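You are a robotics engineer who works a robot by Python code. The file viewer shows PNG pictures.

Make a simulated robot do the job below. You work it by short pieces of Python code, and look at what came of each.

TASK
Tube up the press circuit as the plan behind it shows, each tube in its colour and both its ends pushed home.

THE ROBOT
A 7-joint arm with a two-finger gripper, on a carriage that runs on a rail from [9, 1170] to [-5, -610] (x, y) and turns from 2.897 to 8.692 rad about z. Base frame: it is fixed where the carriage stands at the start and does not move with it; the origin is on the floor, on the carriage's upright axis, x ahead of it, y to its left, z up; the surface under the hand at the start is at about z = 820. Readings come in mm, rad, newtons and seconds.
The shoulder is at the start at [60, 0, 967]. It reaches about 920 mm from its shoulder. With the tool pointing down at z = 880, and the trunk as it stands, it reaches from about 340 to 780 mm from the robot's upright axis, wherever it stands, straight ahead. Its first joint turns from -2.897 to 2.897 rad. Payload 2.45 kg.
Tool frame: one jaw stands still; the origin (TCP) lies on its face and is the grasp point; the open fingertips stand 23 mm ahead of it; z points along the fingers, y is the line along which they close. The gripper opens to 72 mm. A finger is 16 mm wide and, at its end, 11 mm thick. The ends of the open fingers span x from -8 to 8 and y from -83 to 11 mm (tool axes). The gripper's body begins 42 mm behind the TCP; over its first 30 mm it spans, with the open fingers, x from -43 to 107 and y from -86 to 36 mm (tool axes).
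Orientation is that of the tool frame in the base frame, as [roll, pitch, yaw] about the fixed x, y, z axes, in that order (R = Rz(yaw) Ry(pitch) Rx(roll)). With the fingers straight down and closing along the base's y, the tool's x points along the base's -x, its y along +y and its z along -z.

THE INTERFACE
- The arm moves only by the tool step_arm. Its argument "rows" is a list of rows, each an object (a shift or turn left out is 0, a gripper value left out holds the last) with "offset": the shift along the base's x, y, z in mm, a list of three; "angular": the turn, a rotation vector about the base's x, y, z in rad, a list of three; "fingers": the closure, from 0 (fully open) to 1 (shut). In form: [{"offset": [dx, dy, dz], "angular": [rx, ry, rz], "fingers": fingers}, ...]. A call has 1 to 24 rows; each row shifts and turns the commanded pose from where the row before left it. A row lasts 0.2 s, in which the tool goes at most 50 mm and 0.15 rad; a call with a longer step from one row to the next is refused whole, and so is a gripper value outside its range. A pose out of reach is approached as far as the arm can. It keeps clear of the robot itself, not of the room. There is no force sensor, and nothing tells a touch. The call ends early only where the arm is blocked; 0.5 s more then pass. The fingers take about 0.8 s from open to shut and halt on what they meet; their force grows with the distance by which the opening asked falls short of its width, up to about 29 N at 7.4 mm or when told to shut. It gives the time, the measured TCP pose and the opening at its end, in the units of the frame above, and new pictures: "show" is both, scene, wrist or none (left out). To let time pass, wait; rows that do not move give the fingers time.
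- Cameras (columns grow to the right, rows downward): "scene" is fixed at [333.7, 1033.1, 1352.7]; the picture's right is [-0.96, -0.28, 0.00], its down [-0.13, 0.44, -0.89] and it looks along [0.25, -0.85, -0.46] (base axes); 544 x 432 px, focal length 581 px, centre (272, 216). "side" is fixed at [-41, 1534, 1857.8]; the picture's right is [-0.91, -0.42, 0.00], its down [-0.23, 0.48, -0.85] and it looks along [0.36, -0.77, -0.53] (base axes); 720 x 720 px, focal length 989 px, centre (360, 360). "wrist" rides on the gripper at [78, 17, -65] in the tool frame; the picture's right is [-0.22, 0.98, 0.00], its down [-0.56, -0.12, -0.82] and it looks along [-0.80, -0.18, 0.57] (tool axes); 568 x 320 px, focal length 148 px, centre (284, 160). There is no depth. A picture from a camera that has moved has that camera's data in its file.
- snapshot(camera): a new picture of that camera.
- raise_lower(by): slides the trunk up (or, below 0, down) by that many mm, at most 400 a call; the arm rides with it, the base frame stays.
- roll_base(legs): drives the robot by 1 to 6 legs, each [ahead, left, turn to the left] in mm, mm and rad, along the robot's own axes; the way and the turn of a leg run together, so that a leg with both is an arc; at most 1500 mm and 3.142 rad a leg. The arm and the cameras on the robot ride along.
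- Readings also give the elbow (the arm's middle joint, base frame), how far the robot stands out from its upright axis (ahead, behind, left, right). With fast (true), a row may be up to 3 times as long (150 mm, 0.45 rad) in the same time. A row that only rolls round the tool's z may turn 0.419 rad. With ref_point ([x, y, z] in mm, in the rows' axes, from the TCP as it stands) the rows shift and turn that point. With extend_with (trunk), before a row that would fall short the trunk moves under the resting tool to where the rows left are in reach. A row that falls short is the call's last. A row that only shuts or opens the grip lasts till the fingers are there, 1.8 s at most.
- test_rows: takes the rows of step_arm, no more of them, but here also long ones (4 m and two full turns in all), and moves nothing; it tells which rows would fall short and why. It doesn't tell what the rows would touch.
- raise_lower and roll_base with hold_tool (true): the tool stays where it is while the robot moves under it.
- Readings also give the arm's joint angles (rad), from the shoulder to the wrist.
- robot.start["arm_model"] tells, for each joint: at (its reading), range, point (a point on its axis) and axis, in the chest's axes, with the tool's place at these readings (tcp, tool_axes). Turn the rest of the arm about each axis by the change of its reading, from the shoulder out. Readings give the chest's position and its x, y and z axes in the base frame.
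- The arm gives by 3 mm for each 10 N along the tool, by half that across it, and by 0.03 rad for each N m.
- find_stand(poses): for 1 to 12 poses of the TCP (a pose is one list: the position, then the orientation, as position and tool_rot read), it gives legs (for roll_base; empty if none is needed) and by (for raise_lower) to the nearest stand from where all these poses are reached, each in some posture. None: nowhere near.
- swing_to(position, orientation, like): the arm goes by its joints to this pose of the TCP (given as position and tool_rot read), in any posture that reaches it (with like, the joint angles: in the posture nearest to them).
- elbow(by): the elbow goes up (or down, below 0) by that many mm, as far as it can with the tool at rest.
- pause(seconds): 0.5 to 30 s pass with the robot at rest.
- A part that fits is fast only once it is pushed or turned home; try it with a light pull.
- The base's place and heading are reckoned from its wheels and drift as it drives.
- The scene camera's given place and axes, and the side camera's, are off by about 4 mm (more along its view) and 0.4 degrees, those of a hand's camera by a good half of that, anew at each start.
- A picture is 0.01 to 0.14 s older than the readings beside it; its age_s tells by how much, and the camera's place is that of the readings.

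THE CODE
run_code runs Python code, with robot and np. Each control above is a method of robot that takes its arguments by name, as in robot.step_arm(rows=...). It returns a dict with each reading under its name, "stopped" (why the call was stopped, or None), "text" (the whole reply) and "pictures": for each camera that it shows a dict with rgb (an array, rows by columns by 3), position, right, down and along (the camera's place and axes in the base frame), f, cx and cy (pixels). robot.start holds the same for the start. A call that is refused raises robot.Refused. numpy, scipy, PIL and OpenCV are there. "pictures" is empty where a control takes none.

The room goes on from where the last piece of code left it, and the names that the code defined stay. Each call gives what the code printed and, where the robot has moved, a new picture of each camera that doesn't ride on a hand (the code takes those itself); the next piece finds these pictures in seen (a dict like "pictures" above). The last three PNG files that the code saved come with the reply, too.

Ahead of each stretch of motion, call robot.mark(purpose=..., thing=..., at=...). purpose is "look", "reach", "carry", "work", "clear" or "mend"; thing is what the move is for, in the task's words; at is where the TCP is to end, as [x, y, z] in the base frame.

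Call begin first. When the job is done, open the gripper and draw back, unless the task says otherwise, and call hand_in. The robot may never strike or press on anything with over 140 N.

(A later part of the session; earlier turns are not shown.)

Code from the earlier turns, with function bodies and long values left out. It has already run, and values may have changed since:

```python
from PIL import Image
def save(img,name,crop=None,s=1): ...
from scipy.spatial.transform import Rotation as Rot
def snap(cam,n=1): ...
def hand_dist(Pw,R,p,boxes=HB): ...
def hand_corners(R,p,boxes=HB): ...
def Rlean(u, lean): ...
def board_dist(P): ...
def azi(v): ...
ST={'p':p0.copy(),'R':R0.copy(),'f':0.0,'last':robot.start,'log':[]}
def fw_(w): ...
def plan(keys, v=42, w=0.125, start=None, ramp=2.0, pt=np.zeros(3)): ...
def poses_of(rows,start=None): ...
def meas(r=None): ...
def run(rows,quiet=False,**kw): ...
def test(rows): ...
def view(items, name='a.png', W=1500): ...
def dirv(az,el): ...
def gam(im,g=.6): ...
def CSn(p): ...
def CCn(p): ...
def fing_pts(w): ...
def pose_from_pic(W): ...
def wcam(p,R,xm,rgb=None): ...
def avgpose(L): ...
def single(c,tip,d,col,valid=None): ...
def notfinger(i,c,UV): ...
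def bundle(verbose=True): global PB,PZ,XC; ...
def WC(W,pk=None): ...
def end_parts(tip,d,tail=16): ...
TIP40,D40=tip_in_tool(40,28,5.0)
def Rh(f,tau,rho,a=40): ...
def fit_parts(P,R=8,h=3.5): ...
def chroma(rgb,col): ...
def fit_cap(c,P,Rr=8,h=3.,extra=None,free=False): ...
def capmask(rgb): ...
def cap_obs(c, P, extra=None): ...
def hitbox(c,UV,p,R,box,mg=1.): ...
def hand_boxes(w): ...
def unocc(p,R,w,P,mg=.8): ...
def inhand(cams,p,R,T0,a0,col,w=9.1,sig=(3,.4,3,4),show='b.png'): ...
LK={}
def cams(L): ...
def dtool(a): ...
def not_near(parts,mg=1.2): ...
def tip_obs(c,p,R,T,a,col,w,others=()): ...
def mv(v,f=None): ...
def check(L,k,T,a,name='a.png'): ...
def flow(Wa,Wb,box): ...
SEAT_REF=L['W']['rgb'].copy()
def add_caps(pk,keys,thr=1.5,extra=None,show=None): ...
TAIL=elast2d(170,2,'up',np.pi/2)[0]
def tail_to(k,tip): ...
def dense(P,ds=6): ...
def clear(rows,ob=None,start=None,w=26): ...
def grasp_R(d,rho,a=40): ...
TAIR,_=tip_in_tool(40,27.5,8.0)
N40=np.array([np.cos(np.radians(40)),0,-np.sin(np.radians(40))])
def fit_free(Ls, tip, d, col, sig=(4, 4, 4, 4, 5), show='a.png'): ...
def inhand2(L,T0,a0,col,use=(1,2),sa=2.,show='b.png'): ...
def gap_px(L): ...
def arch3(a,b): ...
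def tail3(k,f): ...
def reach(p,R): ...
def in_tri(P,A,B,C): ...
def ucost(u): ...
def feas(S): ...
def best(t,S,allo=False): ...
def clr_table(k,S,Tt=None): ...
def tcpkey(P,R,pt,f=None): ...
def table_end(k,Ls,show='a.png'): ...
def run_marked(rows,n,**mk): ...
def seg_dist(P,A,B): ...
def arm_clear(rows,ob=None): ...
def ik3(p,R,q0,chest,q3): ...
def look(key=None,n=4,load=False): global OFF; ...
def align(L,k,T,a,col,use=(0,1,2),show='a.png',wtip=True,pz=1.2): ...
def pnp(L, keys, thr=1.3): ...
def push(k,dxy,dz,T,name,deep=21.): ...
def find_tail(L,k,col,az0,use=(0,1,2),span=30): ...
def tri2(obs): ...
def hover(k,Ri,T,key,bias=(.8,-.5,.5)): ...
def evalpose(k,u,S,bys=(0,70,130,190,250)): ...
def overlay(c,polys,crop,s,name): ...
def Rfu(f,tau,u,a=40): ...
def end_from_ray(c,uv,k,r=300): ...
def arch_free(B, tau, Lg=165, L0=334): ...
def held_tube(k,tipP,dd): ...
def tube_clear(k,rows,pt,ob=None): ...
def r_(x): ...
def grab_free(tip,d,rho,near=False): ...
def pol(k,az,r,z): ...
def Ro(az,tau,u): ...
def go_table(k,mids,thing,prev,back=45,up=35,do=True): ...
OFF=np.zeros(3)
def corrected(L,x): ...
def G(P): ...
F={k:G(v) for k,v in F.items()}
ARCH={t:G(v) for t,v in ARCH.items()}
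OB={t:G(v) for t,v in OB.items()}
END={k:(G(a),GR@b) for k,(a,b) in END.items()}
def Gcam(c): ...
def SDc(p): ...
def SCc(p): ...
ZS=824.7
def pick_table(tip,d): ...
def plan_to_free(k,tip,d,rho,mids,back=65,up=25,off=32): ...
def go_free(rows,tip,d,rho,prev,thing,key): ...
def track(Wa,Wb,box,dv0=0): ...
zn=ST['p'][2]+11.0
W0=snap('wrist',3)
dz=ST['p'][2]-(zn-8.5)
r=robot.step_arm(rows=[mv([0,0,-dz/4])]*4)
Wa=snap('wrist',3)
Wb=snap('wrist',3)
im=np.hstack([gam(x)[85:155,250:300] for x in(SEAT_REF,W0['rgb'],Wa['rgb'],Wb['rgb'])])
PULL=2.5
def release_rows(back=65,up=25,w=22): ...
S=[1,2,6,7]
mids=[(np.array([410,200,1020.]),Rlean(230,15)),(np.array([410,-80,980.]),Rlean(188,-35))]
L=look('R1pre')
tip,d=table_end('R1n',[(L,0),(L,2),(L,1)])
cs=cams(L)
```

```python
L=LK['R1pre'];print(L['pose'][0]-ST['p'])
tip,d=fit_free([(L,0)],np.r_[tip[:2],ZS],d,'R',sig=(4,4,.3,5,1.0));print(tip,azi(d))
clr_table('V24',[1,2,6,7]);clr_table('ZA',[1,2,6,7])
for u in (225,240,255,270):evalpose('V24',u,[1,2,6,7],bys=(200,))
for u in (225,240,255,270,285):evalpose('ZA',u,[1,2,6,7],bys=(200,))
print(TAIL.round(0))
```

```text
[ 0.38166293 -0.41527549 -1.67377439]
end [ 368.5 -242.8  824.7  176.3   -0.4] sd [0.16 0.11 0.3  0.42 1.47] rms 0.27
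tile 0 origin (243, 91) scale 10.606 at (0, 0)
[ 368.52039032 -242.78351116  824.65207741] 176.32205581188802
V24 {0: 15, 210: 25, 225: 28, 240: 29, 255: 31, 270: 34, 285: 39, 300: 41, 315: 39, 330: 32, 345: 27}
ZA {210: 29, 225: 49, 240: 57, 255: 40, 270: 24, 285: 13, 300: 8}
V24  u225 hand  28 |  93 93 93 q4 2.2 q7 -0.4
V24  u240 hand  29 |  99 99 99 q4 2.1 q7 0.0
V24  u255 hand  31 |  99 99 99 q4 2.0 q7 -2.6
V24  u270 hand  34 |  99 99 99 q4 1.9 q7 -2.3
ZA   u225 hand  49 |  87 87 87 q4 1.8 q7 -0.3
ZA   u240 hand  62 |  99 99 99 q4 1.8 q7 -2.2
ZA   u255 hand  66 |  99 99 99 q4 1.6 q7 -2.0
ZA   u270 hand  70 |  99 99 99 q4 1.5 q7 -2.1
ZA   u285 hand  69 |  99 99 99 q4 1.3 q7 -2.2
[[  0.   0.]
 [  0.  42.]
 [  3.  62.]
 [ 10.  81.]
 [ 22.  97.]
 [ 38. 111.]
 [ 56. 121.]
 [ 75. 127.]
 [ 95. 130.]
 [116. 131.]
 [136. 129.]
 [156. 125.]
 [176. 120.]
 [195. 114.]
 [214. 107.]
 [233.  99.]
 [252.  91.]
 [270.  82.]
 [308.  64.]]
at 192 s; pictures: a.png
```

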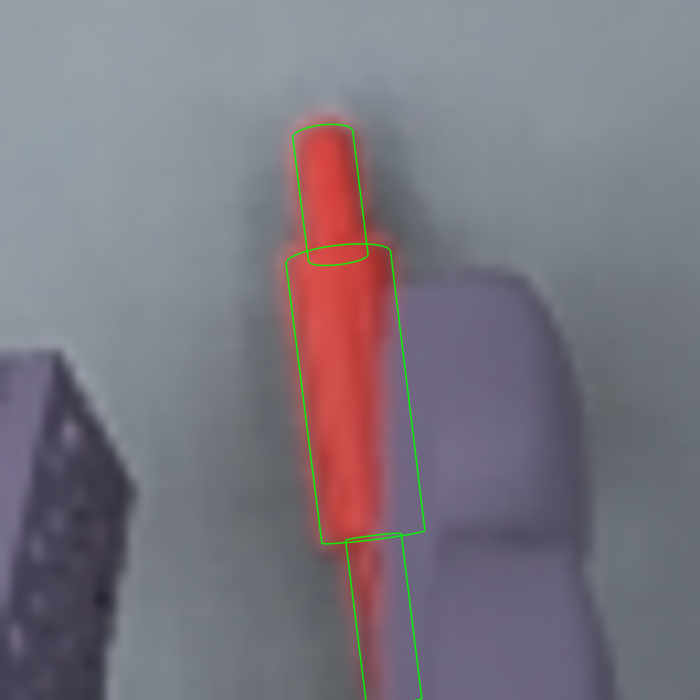

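```python
robot.mark(purpose='reach',thing='red tube',at=list(map(float,tip-Rlean(azi(d),-50)@TIP40)))
OFF_keep=OFF.copy();OFF=np.array([.4,-.4,-1.5])
Rg=pick_table(tip,d);OFF=OFF_keep
T=np.array([12.3,-4.65,42.8]);A_=40.4
f0=azi(d)-180
keys=[(np.r_[tip[:2],ZS+35],Rh(f0,86,0)),(np.array([390,-228,1000.]),Rh(f0-5,42,15)),(np.array([470,50,1050.]),Rfu(320,24,205)),(np.array([545,310,1000.]),Rfu(298,14,238)),(F['V24']+[0,-3,45],Rfu(298,4,240))]
rows=plan(keys,pt=T);clear(rows,w=10);arm_clear(rows);test(rows)
```

```text
t 193.9 pos [ 407.8 -238.9  841. ] err [-1.1  0.1 -0.7] [ 0.004 -0.001 -0.002] w 9.1 q [ 0.61  1.34 -0.33  1.03 -0.78  1.79 -1.2 ] stop None
26 rows; clearance {1: (119, 25), 7: (36, 25), 6: (128, 25), 2: (95, 25), 'board': 166, 'zmin': 824}
forearm clearance {1: (172, 25), 7: (163, 25), 6: (227, 25), 2: (152, 25)} q end [-0.31  0.69 -0.28  2.12  1.49  0.91 -2.72] elbow [ 338.  278. 1381.]
test: every row is in reach
at 194 s; pictures: scene, side
```

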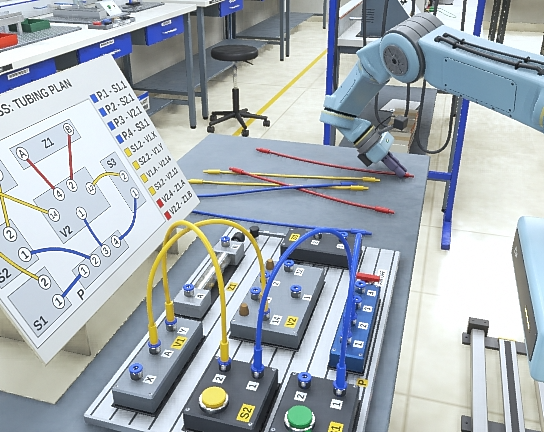

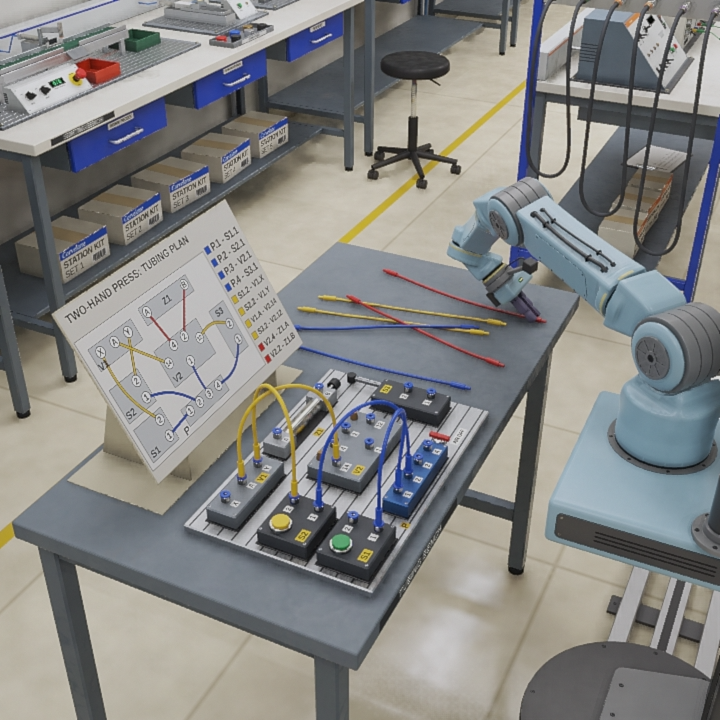

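```python
k='V24';Ri=Rlean(240,A_)
keys2=keys+[(F[k]+[0,0,13]-OFF-[.8,-.5,.5],Ri)]
rows=plan(keys2,pt=T,ramp=2.5)
robot.mark(purpose='carry',thing='red tube to V2.4',at=list(map(float,poses_of(rows)[-1][0])))
run(rows)
L=look('V24h')
x=pnp(L,['V24','V22','V21','V212','ZA','V214'])
D=align(L,k,T,A_,'R')
save(gam(L['W']['rgb']),'b.png',s=2)
```

```text
t 197.2 pos [ 442.7  -42.8 1087.7] err [-3.3  0.3 -1.1] [ 0.001 -0.001  0.003] w 9.1 q [ 0.99  0.44  0.28  1.92  0.21  1.1  -1.57] stop None
t 200.3 pos [541.9 353.3 930.8] err [ 1.3 -1.2  1.4] [ 0.007  0.004 -0.   ] w 9.1 q [ 0.61  1.04  1.    2.14  1.05 -0.25 -2.09] stop None
pic pose err [-0.4 -1.2 -0.3] OFF [ 0.2  0.5 -1. ]
pnp ['V24', 'ZA'] hand shift [ 0.15 -2.95  1.38] [ 0.0001 -0.0023 -0.0005] sd [0.85 0.92 0.55] res [ 0.  -0.2 -0.1  0.3]
cam 0 cap shift [ 2.03 -0.72] 0.8 tip shift [0.11 0.52] [0.06 0.11] 0.29
cam 1 cap shift [ 3.49 13.5 ] 3.8 tip shift [-7.37 -0.76] [0.31 0.53] 2.02
cam 2 cap shift [-0.92 -0.1 ] 2.5 tip shift [ 1.71 -4.23] [0.15 0.32] 1.71
correction [-2.32  0.86 -2.07] sd [0.21 0.28 0.31] res [ -1.2   4.4 -21.  -13.2  13.7  -1.9] tip->hole [ -1.54   1.29 -15.42]
tile 0 origin (241, 62) scale 8.333 at (0, 0)
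tile 1 origin (314, 415) scale 12.5 at (500, 0)
tile 2 origin (230, 259) scale 9.615 at (1000, 0)
at 200 s; pictures: scene, side, a.png, b.png
```

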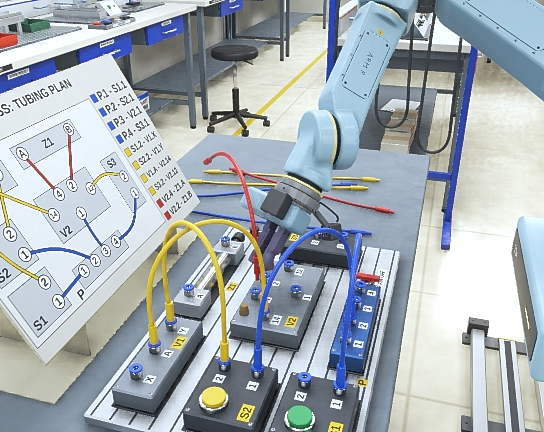

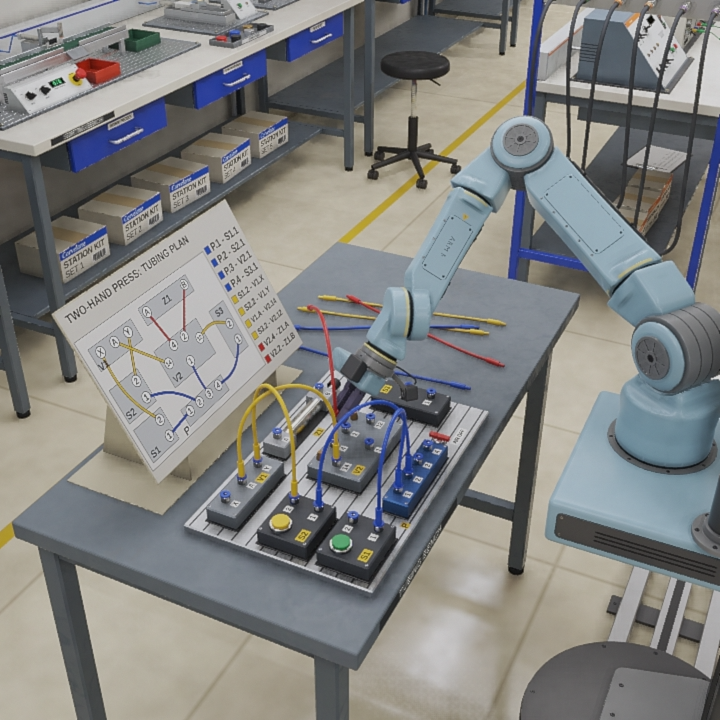

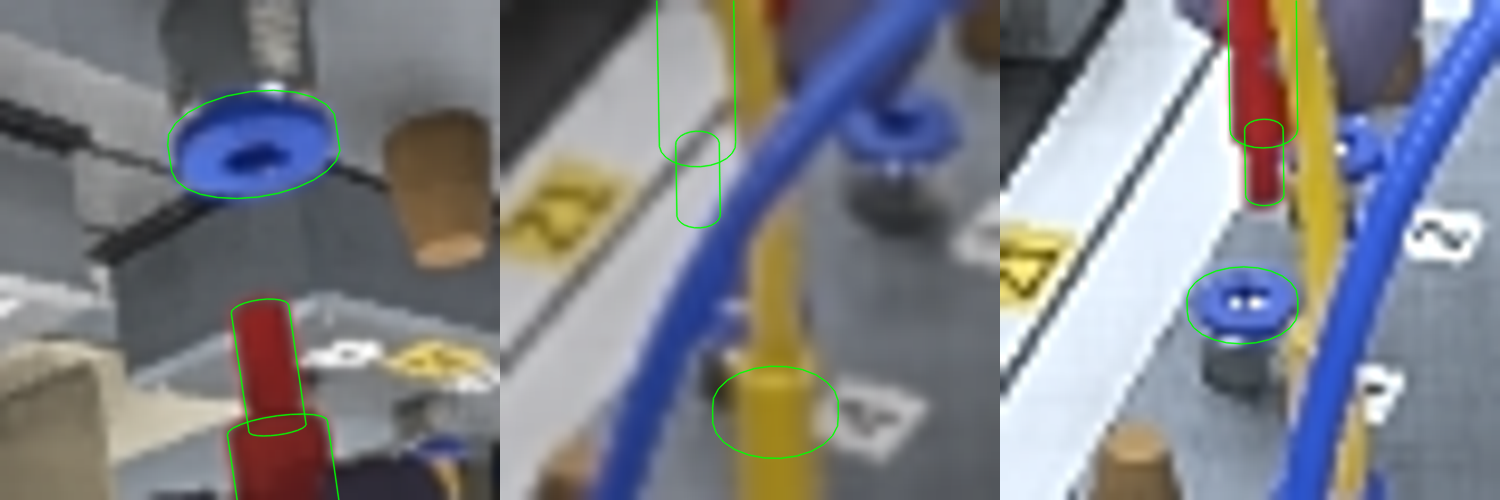

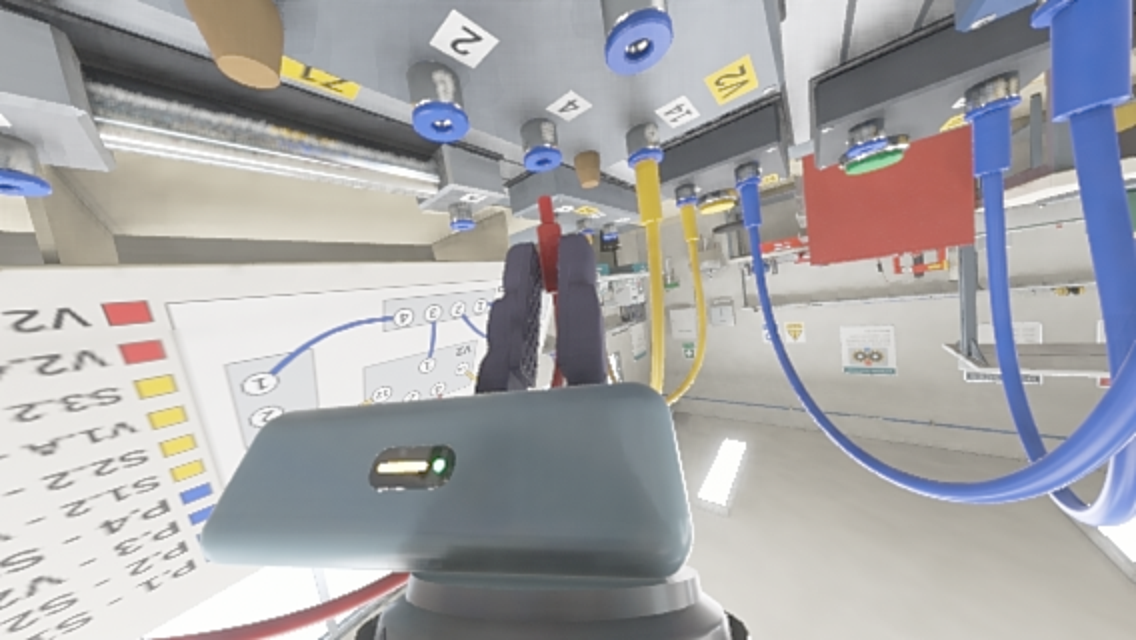

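```python
x=pnp(L,['V24','V22','V21','V212','ZA','V214','ZB'],thr=2.5)
D=align(L,k,T,A_,'R',use=(0,2),pz=2.5)
Lc=corrected(L,x)
D2=align(Lc,k,T,A_,'R',use=(0,2),pz=2.5,show='b.png')
cs=cams(L);p,R=Lc['pose']
view([(cs[2],F[k]+[0,0,25],40,end_parts(p+R@T,R@dtool(A_)),[F[j] for j in F]),(cams(Lc)[0],np.array([275.,65]),70,end_parts(p+R@T,R@dtool(A_)),[F[j] for j in ['V24','V22','V21','V212','ZA','V214']])],'c.png')
```

```text
pnp ['V24', 'V22', 'ZA'] hand shift [-0.26 -3.4   1.48] [ 0.0011 -0.0023 -0.0003] sd [0.61 0.47 0.42] res [-0.   0.  -0.  -0.1  0.   0.3]
cam 0 cap shift [ 2.03 -0.72] 0.8 tip shift [0.11 0.52] [0.06 0.11] 0.29
cam 2 cap shift [-0.92 -0.1 ] 2.5 tip shift [ 1.71 -4.23] [0.15 0.32] 1.71
correction [ 1.04  4.18 -2.51] sd [0.25 0.33 0.35] res [ 0.7 -0.2  1.1  0.1] tip->hole [  1.81   4.6  -15.85]
tile 0 origin (241, 62) scale 11.667 at (0, 0)
tile 1 origin (230, 259) scale 13.462 at (700, 0)
cam 0 cap shift [ 0.02 -0.01] 0.8 tip shift [0.11 0.52] [0.06 0.11] 0.29
cam 2 cap shift [-0.92 -0.1 ] 2.5 tip shift [ 0.64 -1.09] [0.15 0.29] 1.61
correction [ 1.06  1.13 -1.09] sd [0.25 0.33 0.34] res [ 0.2 -0.2  0.6  0.5] tip->hole [  2.     4.92 -15.96]
tile 0 origin (243, 61) scale 11.667 at (0, 0)
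tile 1 origin (230, 259) scale 13.462 at (700, 0)
tile 0 origin (216, 235) scale 8.75 at (0, 0)
tile 1 origin (205, -5) scale 5.0 at (700, 0)
at 200 s; pictures: a.png, b.png, c.png
```

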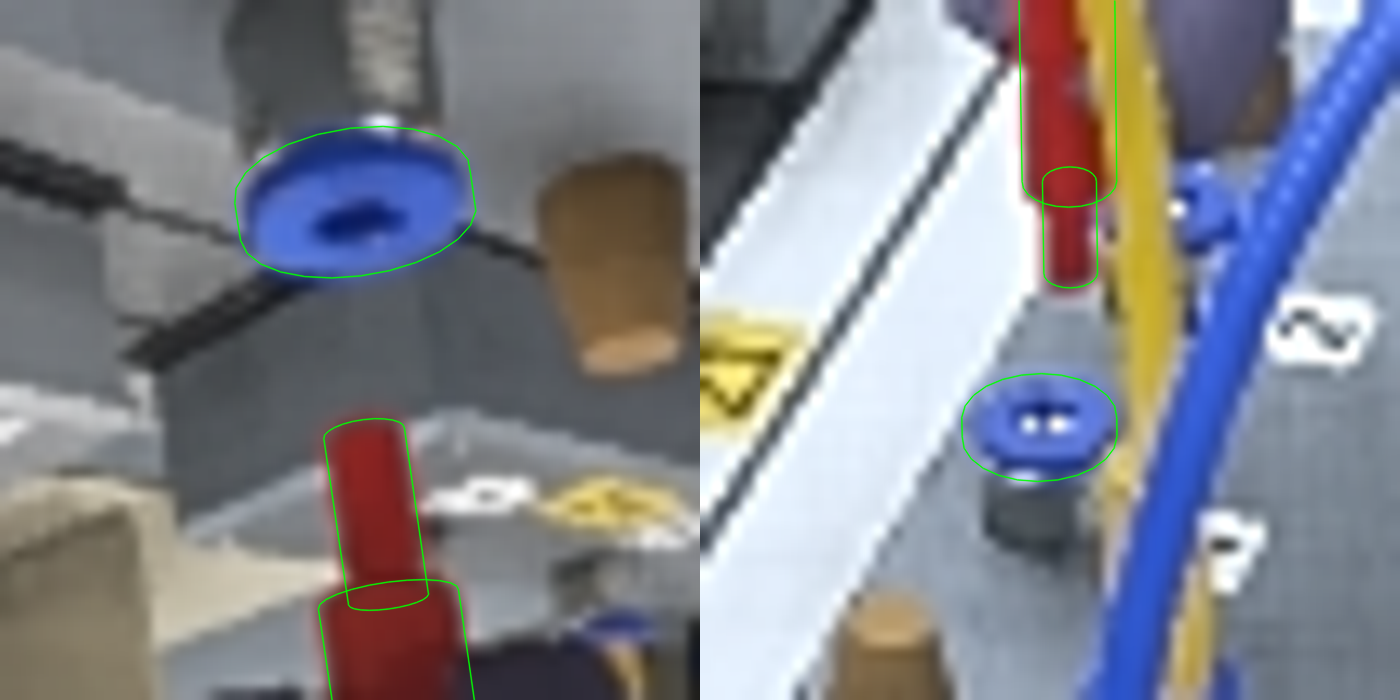

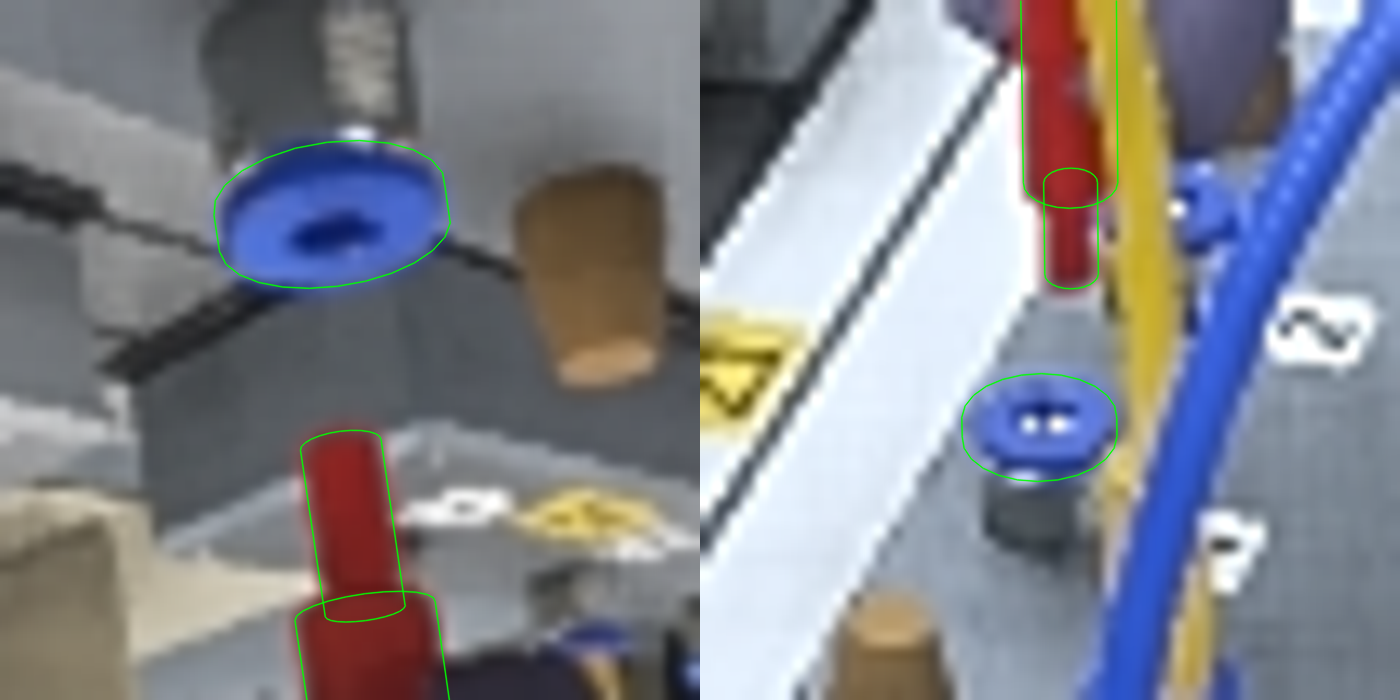

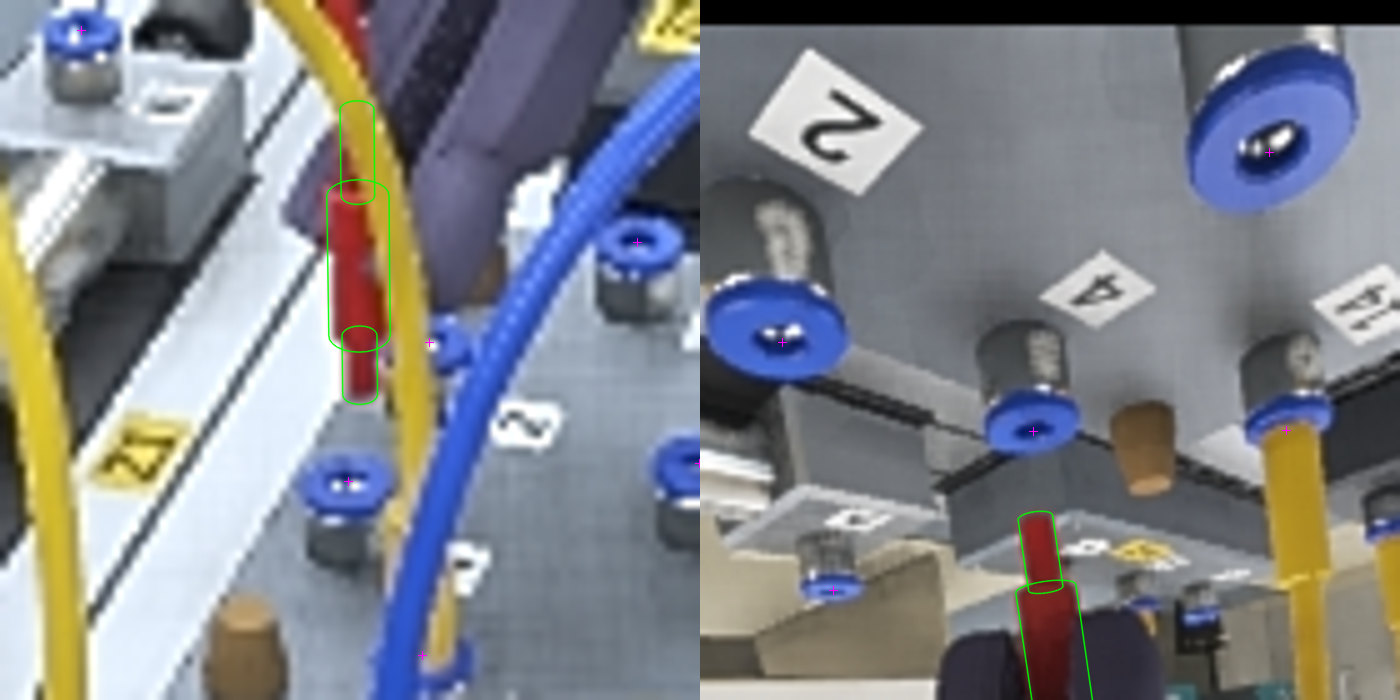

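```python
def colscore(rgb,col):
    a=rgb.astype(float)+6;r,g,b=a[...,0],a[...,1],a[...,2];s=r+g+b
    return {'R':(r-np.maximum(g,b))/s,'Y':(np.minimum(r,g*1.25)-b)/s,'B':(b-np.maximum(r,g))/s}[col].clip(0,1)
def slip_px(Wa,Wb,col):
    pa,pb=[np.clip(colscore(W['rgb'],col)[:,268:286]/.2,0,1).sum(1) for W in(Wa,Wb)];v=np.arange(136,153);sh=np.arange(-2,7,.1)
    e=[np.var(np.interp(v+s,np.arange(len(pb)),pb)-pa[v]) for s in sh];return sh[int(np.argmin(e))]
def push(k,dxy,dz,col,name,deep=19.):
    z0=ST['p'][2]-dz+OFF[2];W0=snap('wrist',3)
    robot.mark(purpose='work',thing='push '+name+' home',at=list(map(float,ST['p']+[dxy[0],dxy[1],-dz-10.4])))
    run([mv([dxy[0],dxy[1],-(dz-5)*.55]),mv([0,0,-(dz-5)*.45]),mv([0,0,-3.5]),mv([0,0,-2.5]),mv([0,0,-3]),mv([0,0,-3])])
    W=snap('wrist');dep=z0-(meas()[0][2]+pose_from_pic(W)[0][2])/2;print('depth after 7 mm:',round(dep,1))
    if dep<1.8:
        save(gam(W['rgb'])[70:155,240:310],'b.png',s=8);raise RuntimeError('did not enter')
    r=robot.step_arm(rows=[mv([0,0,-(deep-7)/4])]*4);ST['last']=r;ST['p']=ST['p']-[0,0,deep-7]
    Wa=snap('wrist',3);d1=z0-(meas()[0][2]+pose_from_pic(Wa)[0][2])/2;sp=slip_px(W0,Wa,col);print('pressed: depth',round(d1,1),'give',round(deep-d1,1),'slip px',round(sp,1),r['stopped'])
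    globals().update(PW=(W0,W,Wa))
    if r['stopped']:print(r['text']);raise RuntimeError('stopped')
    if sp>1.6:
        save(np.hstack([gam(x)[85:155,250:300] for x in(SEAT_REF,W0['rgb'],W['rgb'],Wa['rgb'])]),'b.png',s=7);raise RuntimeError('may have slipped; still pressing')
    finish_push(deep-10.6)
def finish_push(back):
    W0,W,Wa=PW
    run([mv([0,0,back/2]),mv([0,0,back/2]),mv([0,0,PULL])])
    Wb=snap('wrist',3)
    save(np.hstack([gam(x)[85:155,250:300] for x in(SEAT_REF,W['rgb'],Wa['rgb'],Wb['rgb'])]),'b.png',s=7)
    try:print('pulled: collar moved px',flow(Wa,Wb,(258,88,286,108)))
    except Exception as e:print('flow failed')
push('V24',(1.3,4.1),15.3,'R','red tube in V2.4')
L=look('V24s',load=True)
```

```text
t 201.7 pos [540.7 359.8 911.7] err [-1.2  1.2  4.6] [ 0.006 -0.004 -0.004] w 9.1 q [ 0.6   1.12  1.01  2.13  1.   -0.31 -2.05] stop None
depth after 7 mm: 2.2
pressed: depth 8.5 give 10.5 slip px 0.3 None
t 203.9 pos [541.9 358.3 905.4] err [-0.  -0.3 -0.6] [-0.001 -0.001 -0.004] w 9.1 q [ 0.6   1.13  1.    2.13  0.99 -0.32 -2.04] stop None
pulled: collar moved px (array([0.23, 0.44]), 0.942)
pic pose err [-0.5  0.8 -1.8] OFF [ 0.2  0.5 -1. ]
at 204 s; pictures: scene, side, b.png
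```

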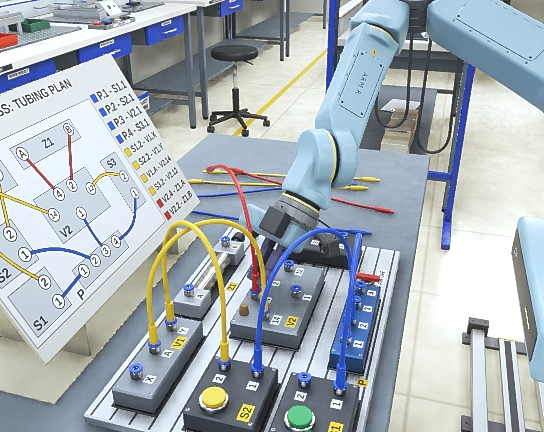

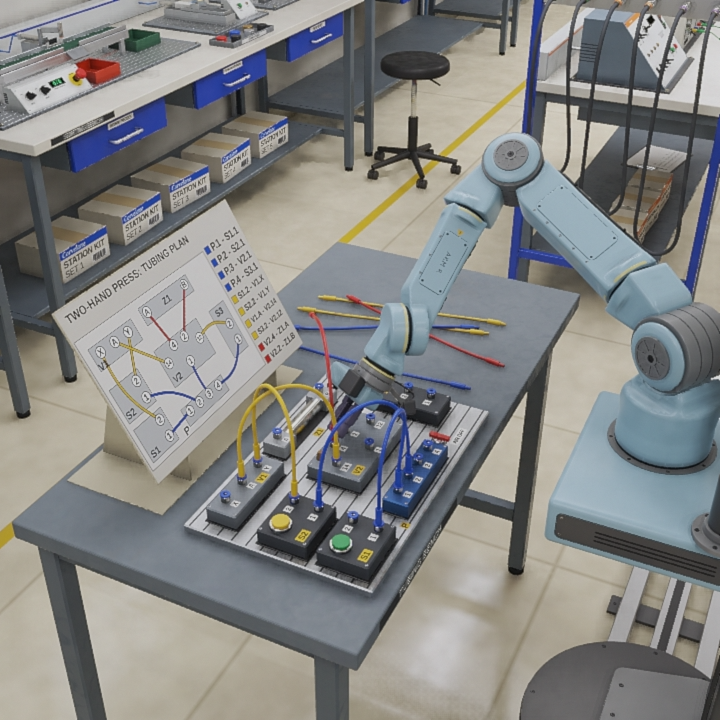

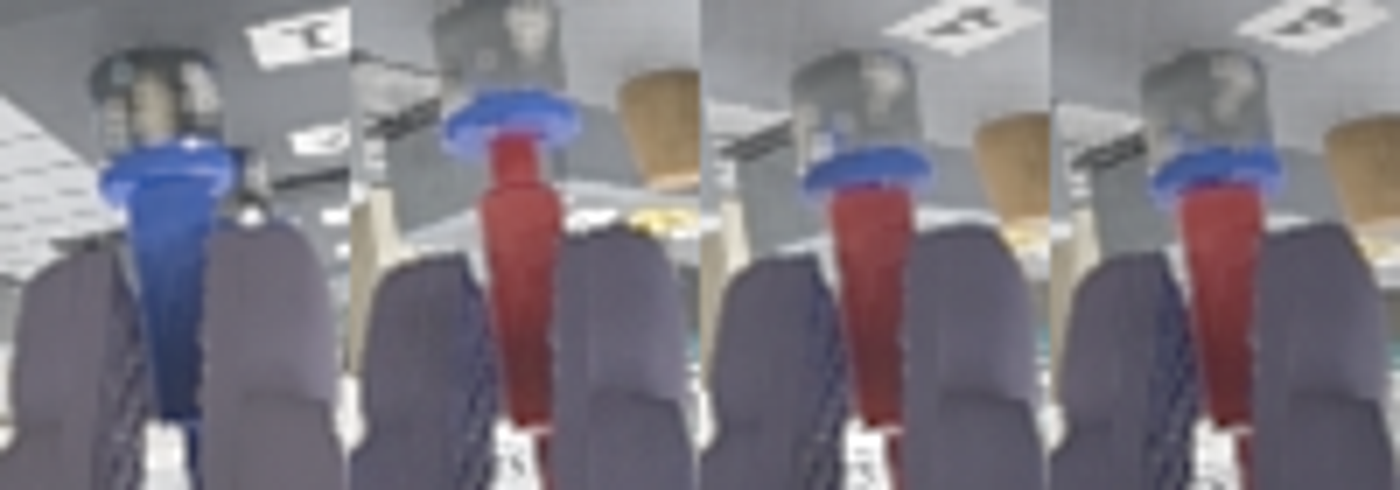

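```python
cs=cams(L)
view([(cs[1],np.array([315.,322]),30),(cs[2],np.array([216.,172]),30)],'a.png')
save(gam(L['W']['rgb']),'b.png',s=2)
```

```text
tile 0 origin (285, 292) scale 11.667 at (0, 0)
tile 1 origin (186, 142) scale 11.667 at (700, 0)
at 204 s; pictures: a.png, b.png
```

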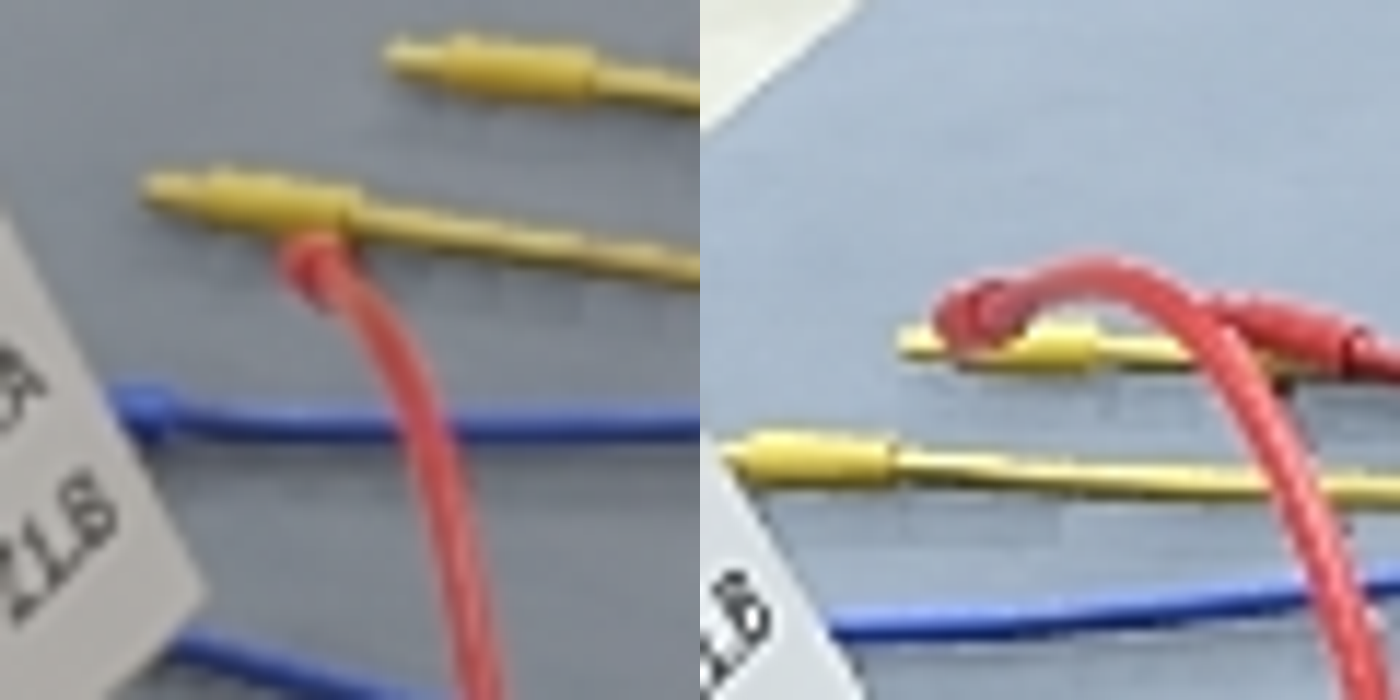

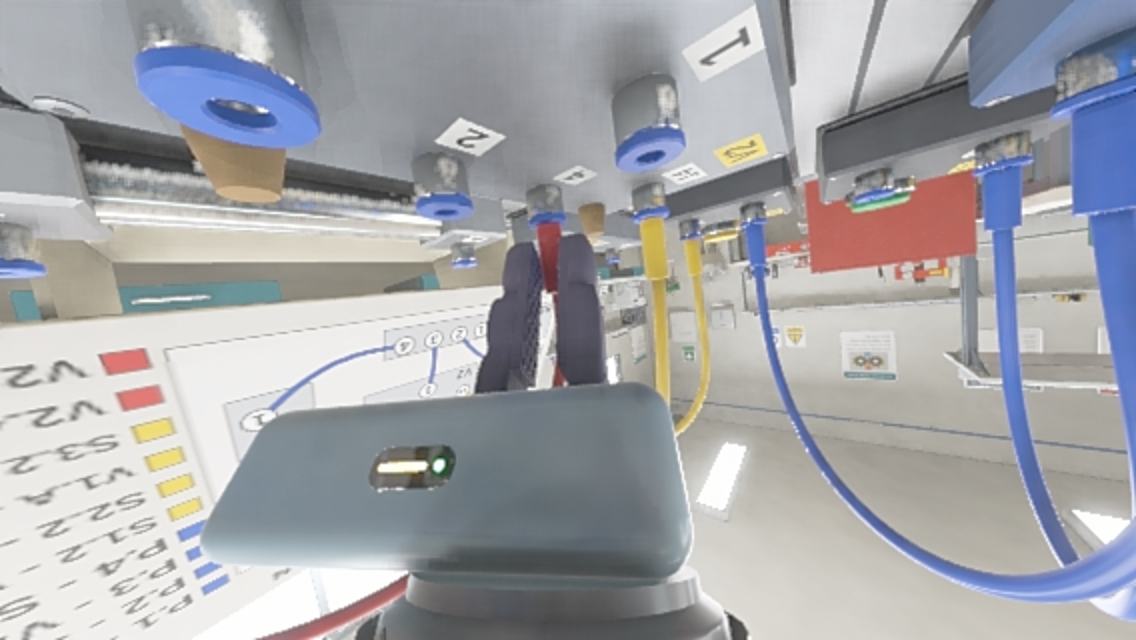

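```python
Pm=tri2([(cs[1],np.array([311.6,315.0])),(cs[2],np.array([210.0,169.0]))]);e=Pm-F['V24'];print(azi(e),np.linalg.norm(e[:2]))
Pm1,_=end_from_ray(cs[1],np.array([311.6,315.0]),'V24',r=282);Pm2,_=end_from_ray(cs[2],np.array([210.,169.0]),'V24',r=282)
d=dirv(azi(e),-28);tip=Pm+24*d;print(tip)
tip2,d2=fit_free([(L,1),(L,2)],tip,d,'R',sig=(6,6,6,4,4));print(tip2,azi(d2),azi(tip2-F['V24']))
TL=tail_to('V24',tip2);p,R=L['pose'];print('tail-hand',hand_dist(TL,R,p,hand_boxes(10)).min()-3)
a=overlay(cs[1],[TL],(270,280,430,460),4,None);b=overlay(cs[2],[TL],(180,140,340,320),4,None);Image.fromarray(np.hstack([a,b])).save('b.png')
```

```text
tri [708.9 151.6 959.6] [ 0.2  0.2 -0.2 -0.1]
305.4130342099898 265.8713757565021
ray end [ 173. 1132. 1604.] 116.6
ray end [ 499.  645. 1180.] 101.4
[721.20847924 134.35470342 948.28699507]
end [730.  112.  939.3 303.2 -23.3] sd [1.13 2.04 1.17 1.32 1.13] rms 0.98
tile 0 origin (293, 294) scale 17.5 at (0, 0)
tile 1 origin (189, 150) scale 17.5 at (700, 0)
[729.96718866 111.95436471 939.26532367] 303.16822739549025 304.33479482522034
tail-hand 0.32971090534137026
at 204 s; pictures: a.png, b.png
```

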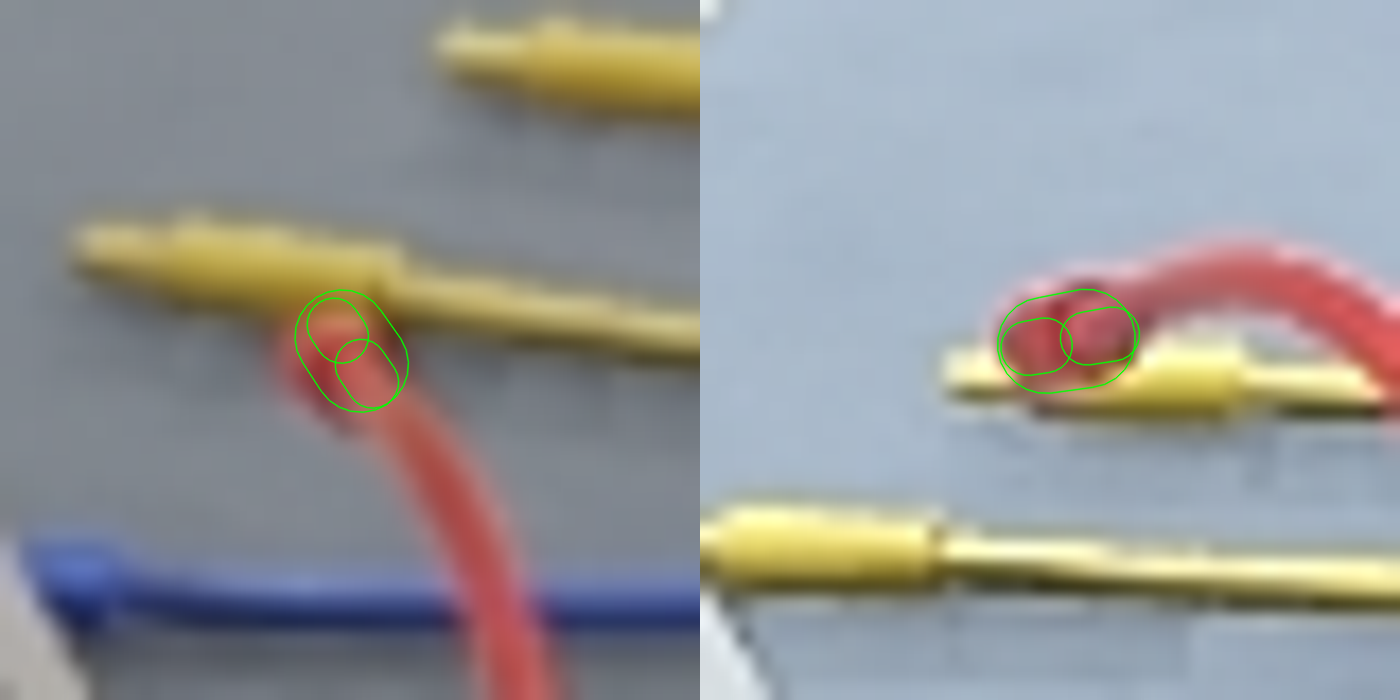

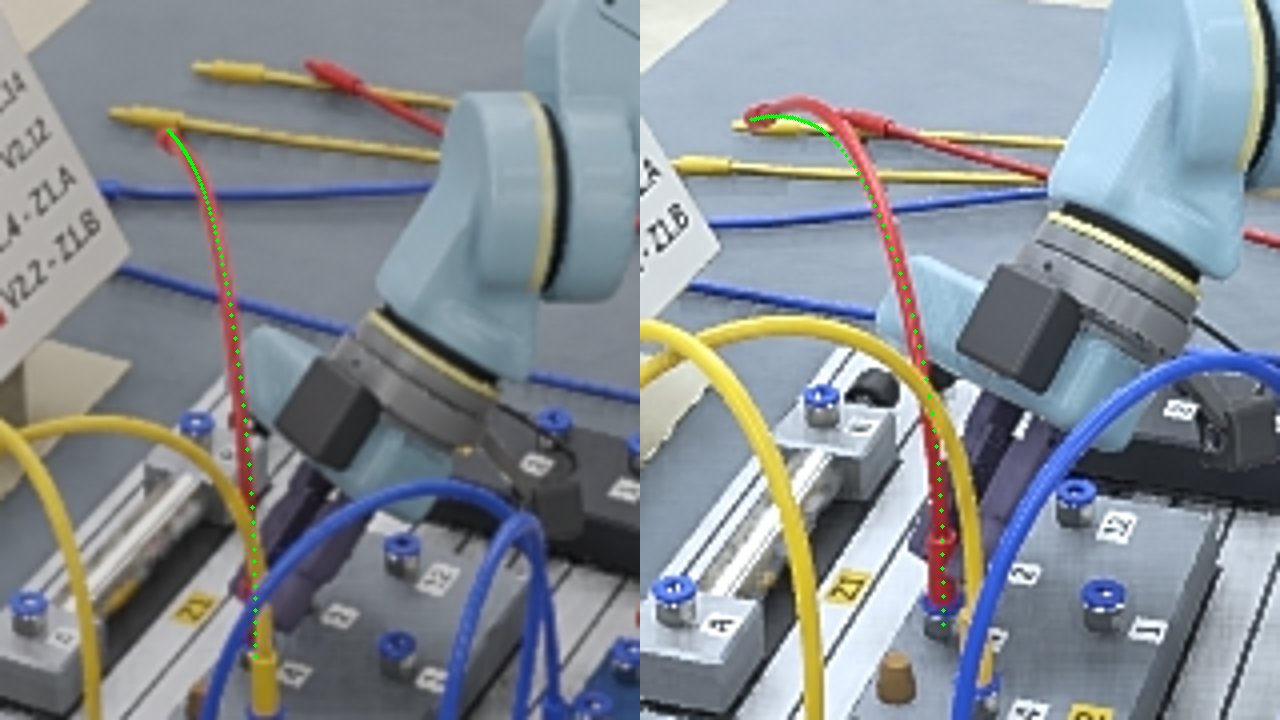

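```python
tip=np.array([726.,118,941]);d=dirv(304,-26);OB['tail']=tail_to('V24',tip)
def release2(az,h1,up1,h2,up2,w=22):
    R=ST['R'];rows=[mv([0,0,-PULL]),mv([0,0,0],fw_(w)),mv(R@[0,3.5,0])];st=poses_of(rows)[-1];u=azi(-R[:,2])
    return rows,(st[0],st[1],fw_(w)),[(st[0]+dirv(u,0)*h1+[0,0,up1],R),(st[0]+dirv(u,0)*h1+dirv(az,0)*h2+[0,0,up2],R)]
for a in [(240,20,23,25,75),(215,26,8,45,25),(200,26,10,45,30),(215,26,14,50,45)]:
    rows,st,keys=release2(*a);rr=plan(keys,start=st);print(a,end=' ');clear(rr,start=st[:2]+(),w=22)
    print('   ',[int(hand_dist(OB['tail'],R,p,hand_boxes(22)).min()-3) for p,R in poses_of(rr,st[:2])])
for rho in(-45,-60,-75,-90):
    Rg=grasp_R(d,rho);p=tip-Rg@TAIR
    print(rho,'z axis',Rg[:,2].round(2),'board',board_dist(hand_corners(Rg,p)).min().round(),'zmin',hand_corners(Rg,p)[:,2].min().round(),'tail',hand_dist(OB['tail'][:-9],Rg,p).min().round(),'wrist',(p-Rg[:,2]*200).round())
```

```text
(240, 20, 23, 25, 75) 5 rows; clearance {1: (103, 0), 7: (25, 0), 6: (122, 0), 2: (79, 0), 'tail': (7, 0), 'board': 143, 'zmin': 880}
    [6, 13, 17, 23, 23]
(215, 26, 8, 45, 25) 4 rows; clearance {1: (104, 0), 7: (26, 0), 6: (124, 0), 2: (79, 0), 'tail': (6, 0), 'board': 143, 'zmin': 879}
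    [6, 28, 50, 57]
(200, 26, 10, 45, 30) 4 rows; clearance {1: (96, 3), 7: (27, 0), 6: (124, 0), 2: (69, 3), 'tail': (6, 0), 'board': 143, 'zmin': 879}
    [5, 26, 45, 50]
(215, 26, 14, 50, 45) 5 rows; clearance {1: (104, 0), 7: (26, 0), 6: (123, 0), 2: (79, 0), 'tail': (6, 0), 'board': 143, 'zmin': 879}
    [6, 19, 39, 54, 58]
-45 z axis [ 0.65 -0.15 -0.74] board 42.0 zmin 937.0 tail 14.0 wrist [ 567.  169. 1112.]
-60 z axis [ 0.77 -0.14 -0.62] board 47.0 zmin 936.0 tail 13.0 wrist [ 542.  168. 1085.]
-75 z axis [ 0.86 -0.16 -0.49] board 50.0 zmin 935.0 tail 11.0 wrist [ 522.  173. 1054.]
-90 z axis [ 0.92 -0.21 -0.34] board 47.0 zmin 911.0 tail 10.0 wrist [ 510.  185. 1021.]
at 204 s; pictures: none, as the robot has not moved
```

```python
def plan_to_free(k,tip,d,rho,mids,rel,off=32):
    OB['tail']=tail_to(k,tip);Rg=grasp_R(d,rho);rows,st,keys=release2(*rel)
    keys=keys+mids+[tcpkey(tip+Rg@(N40*off+[0,7,0])-OFF,Rg,TAIR,fw_(26))]
    rr=rows+plan(keys,start=st);clear(rr[4:],start=poses_of(rr[:4])[-1],w=22);arm_clear(rr);t=test(rr)
    print('tail',[int(hand_dist(OB['tail'],R,p,hand_boxes(22)).min()-3) for p,R in poses_of(rr)]);return rr,('every' in t)
def slerp(Ra,Rb,s):return Rot.from_rotvec(Rot.from_matrix(Rb@Ra.T).as_rotvec()*s).as_matrix()@Ra
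rho=-75;Rg=grasp_R(d,rho);print((tip+Rg@(N40*32+[0,7,0])-Rg@TAIR).round(),Rot.from_matrix(Rg@ST['R'].T).magnitude())
rows,ok=plan_to_free('V24',tip,d,rho,[(np.array([545,205,985.]),slerp(ST['R'],Rg,.6))],(225,26,14,45,42))
```

```text
[667. 122. 959.] 1.1340937326072453
13 rows; clearance {1: (105, 0), 7: (37, 0), 6: (138, 0), 2: (83, 0), 'tail': (12, 0), 'board': 75, 'zmin': 888}
forearm clearance {1: (135, 2), 7: (127, 2), 6: (209, 2), 2: (112, 2), 'tail': (80, 0)} q end [ 0.8   1.12  0.99  2.03  0.75 -1.16 -2.18] elbow [ 345.  -47. 1247.]
test: every row is in reach
tail [3, 3, 6, 6, 27, 53, 70, 72, 70, 68, 67, 66, 60, 49, 36, 27, 23]
at 204 s; pictures: scene, side
```

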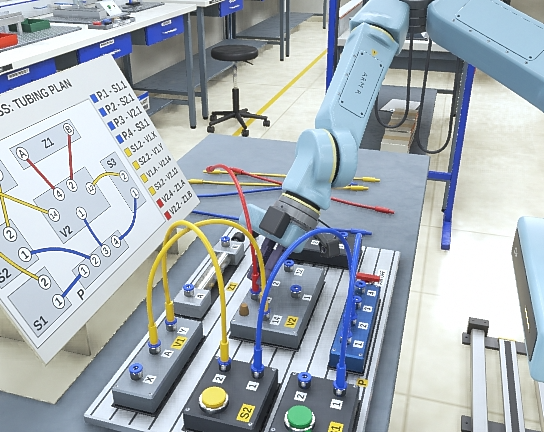

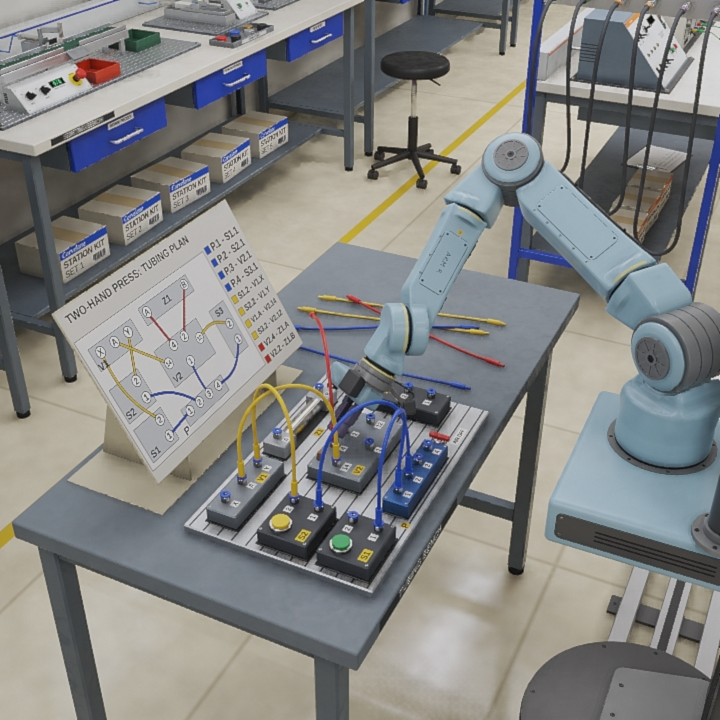

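```python
rows,ok=plan_to_free('V24',tip,d,rho,[(np.array([540,205,985.]),slerp(ST['R'],Rg,.6))],(225,26,14,45,42),off=45)
L=go_free(rows,tip,d,rho,'red tube at V2.4','free end of red tube','R1free')
save(gam(L['W']['rgb']),'b.png',s=2)
```

```text
13 rows; clearance {1: (105, 0), 7: (37, 0), 6: (138, 0), 2: (83, 0), 'tail': (12, 0), 'board': 86, 'zmin': 888}
forearm clearance {1: (135, 2), 7: (127, 2), 6: (209, 2), 2: (112, 2), 'tail': (80, 0)} q end [ 0.83  1.11  0.99  2.07  0.73 -1.16 -2.17] elbow [ 336.  -54. 1252.]
test: every row is in reach
tail [3, 3, 6, 6, 27, 53, 70, 72, 71, 70, 70, 70, 66, 57, 46, 38, 36]
t 208.4 pos [658.7 114.3 962.8] err [1.1 1.3 0.3] [ 0.005  0.003 -0.001] w 25.8 q [ 0.76  1.01  0.86  2.06  0.68 -1.08 -2.03] stop None
pic pose err [ 2.1 -0.5  1. ] OFF [ 0.2  0.4 -0.7]
tile 0 origin (233, 85) scale 5.556 at (0, 0)
tile 1 origin (288, 289) scale 10.0 at (500, 0)
tile 2 origin (185, 145) scale 10.0 at (1000, 0)
at 208 s; pictures: scene, side, a.png, b.png
```

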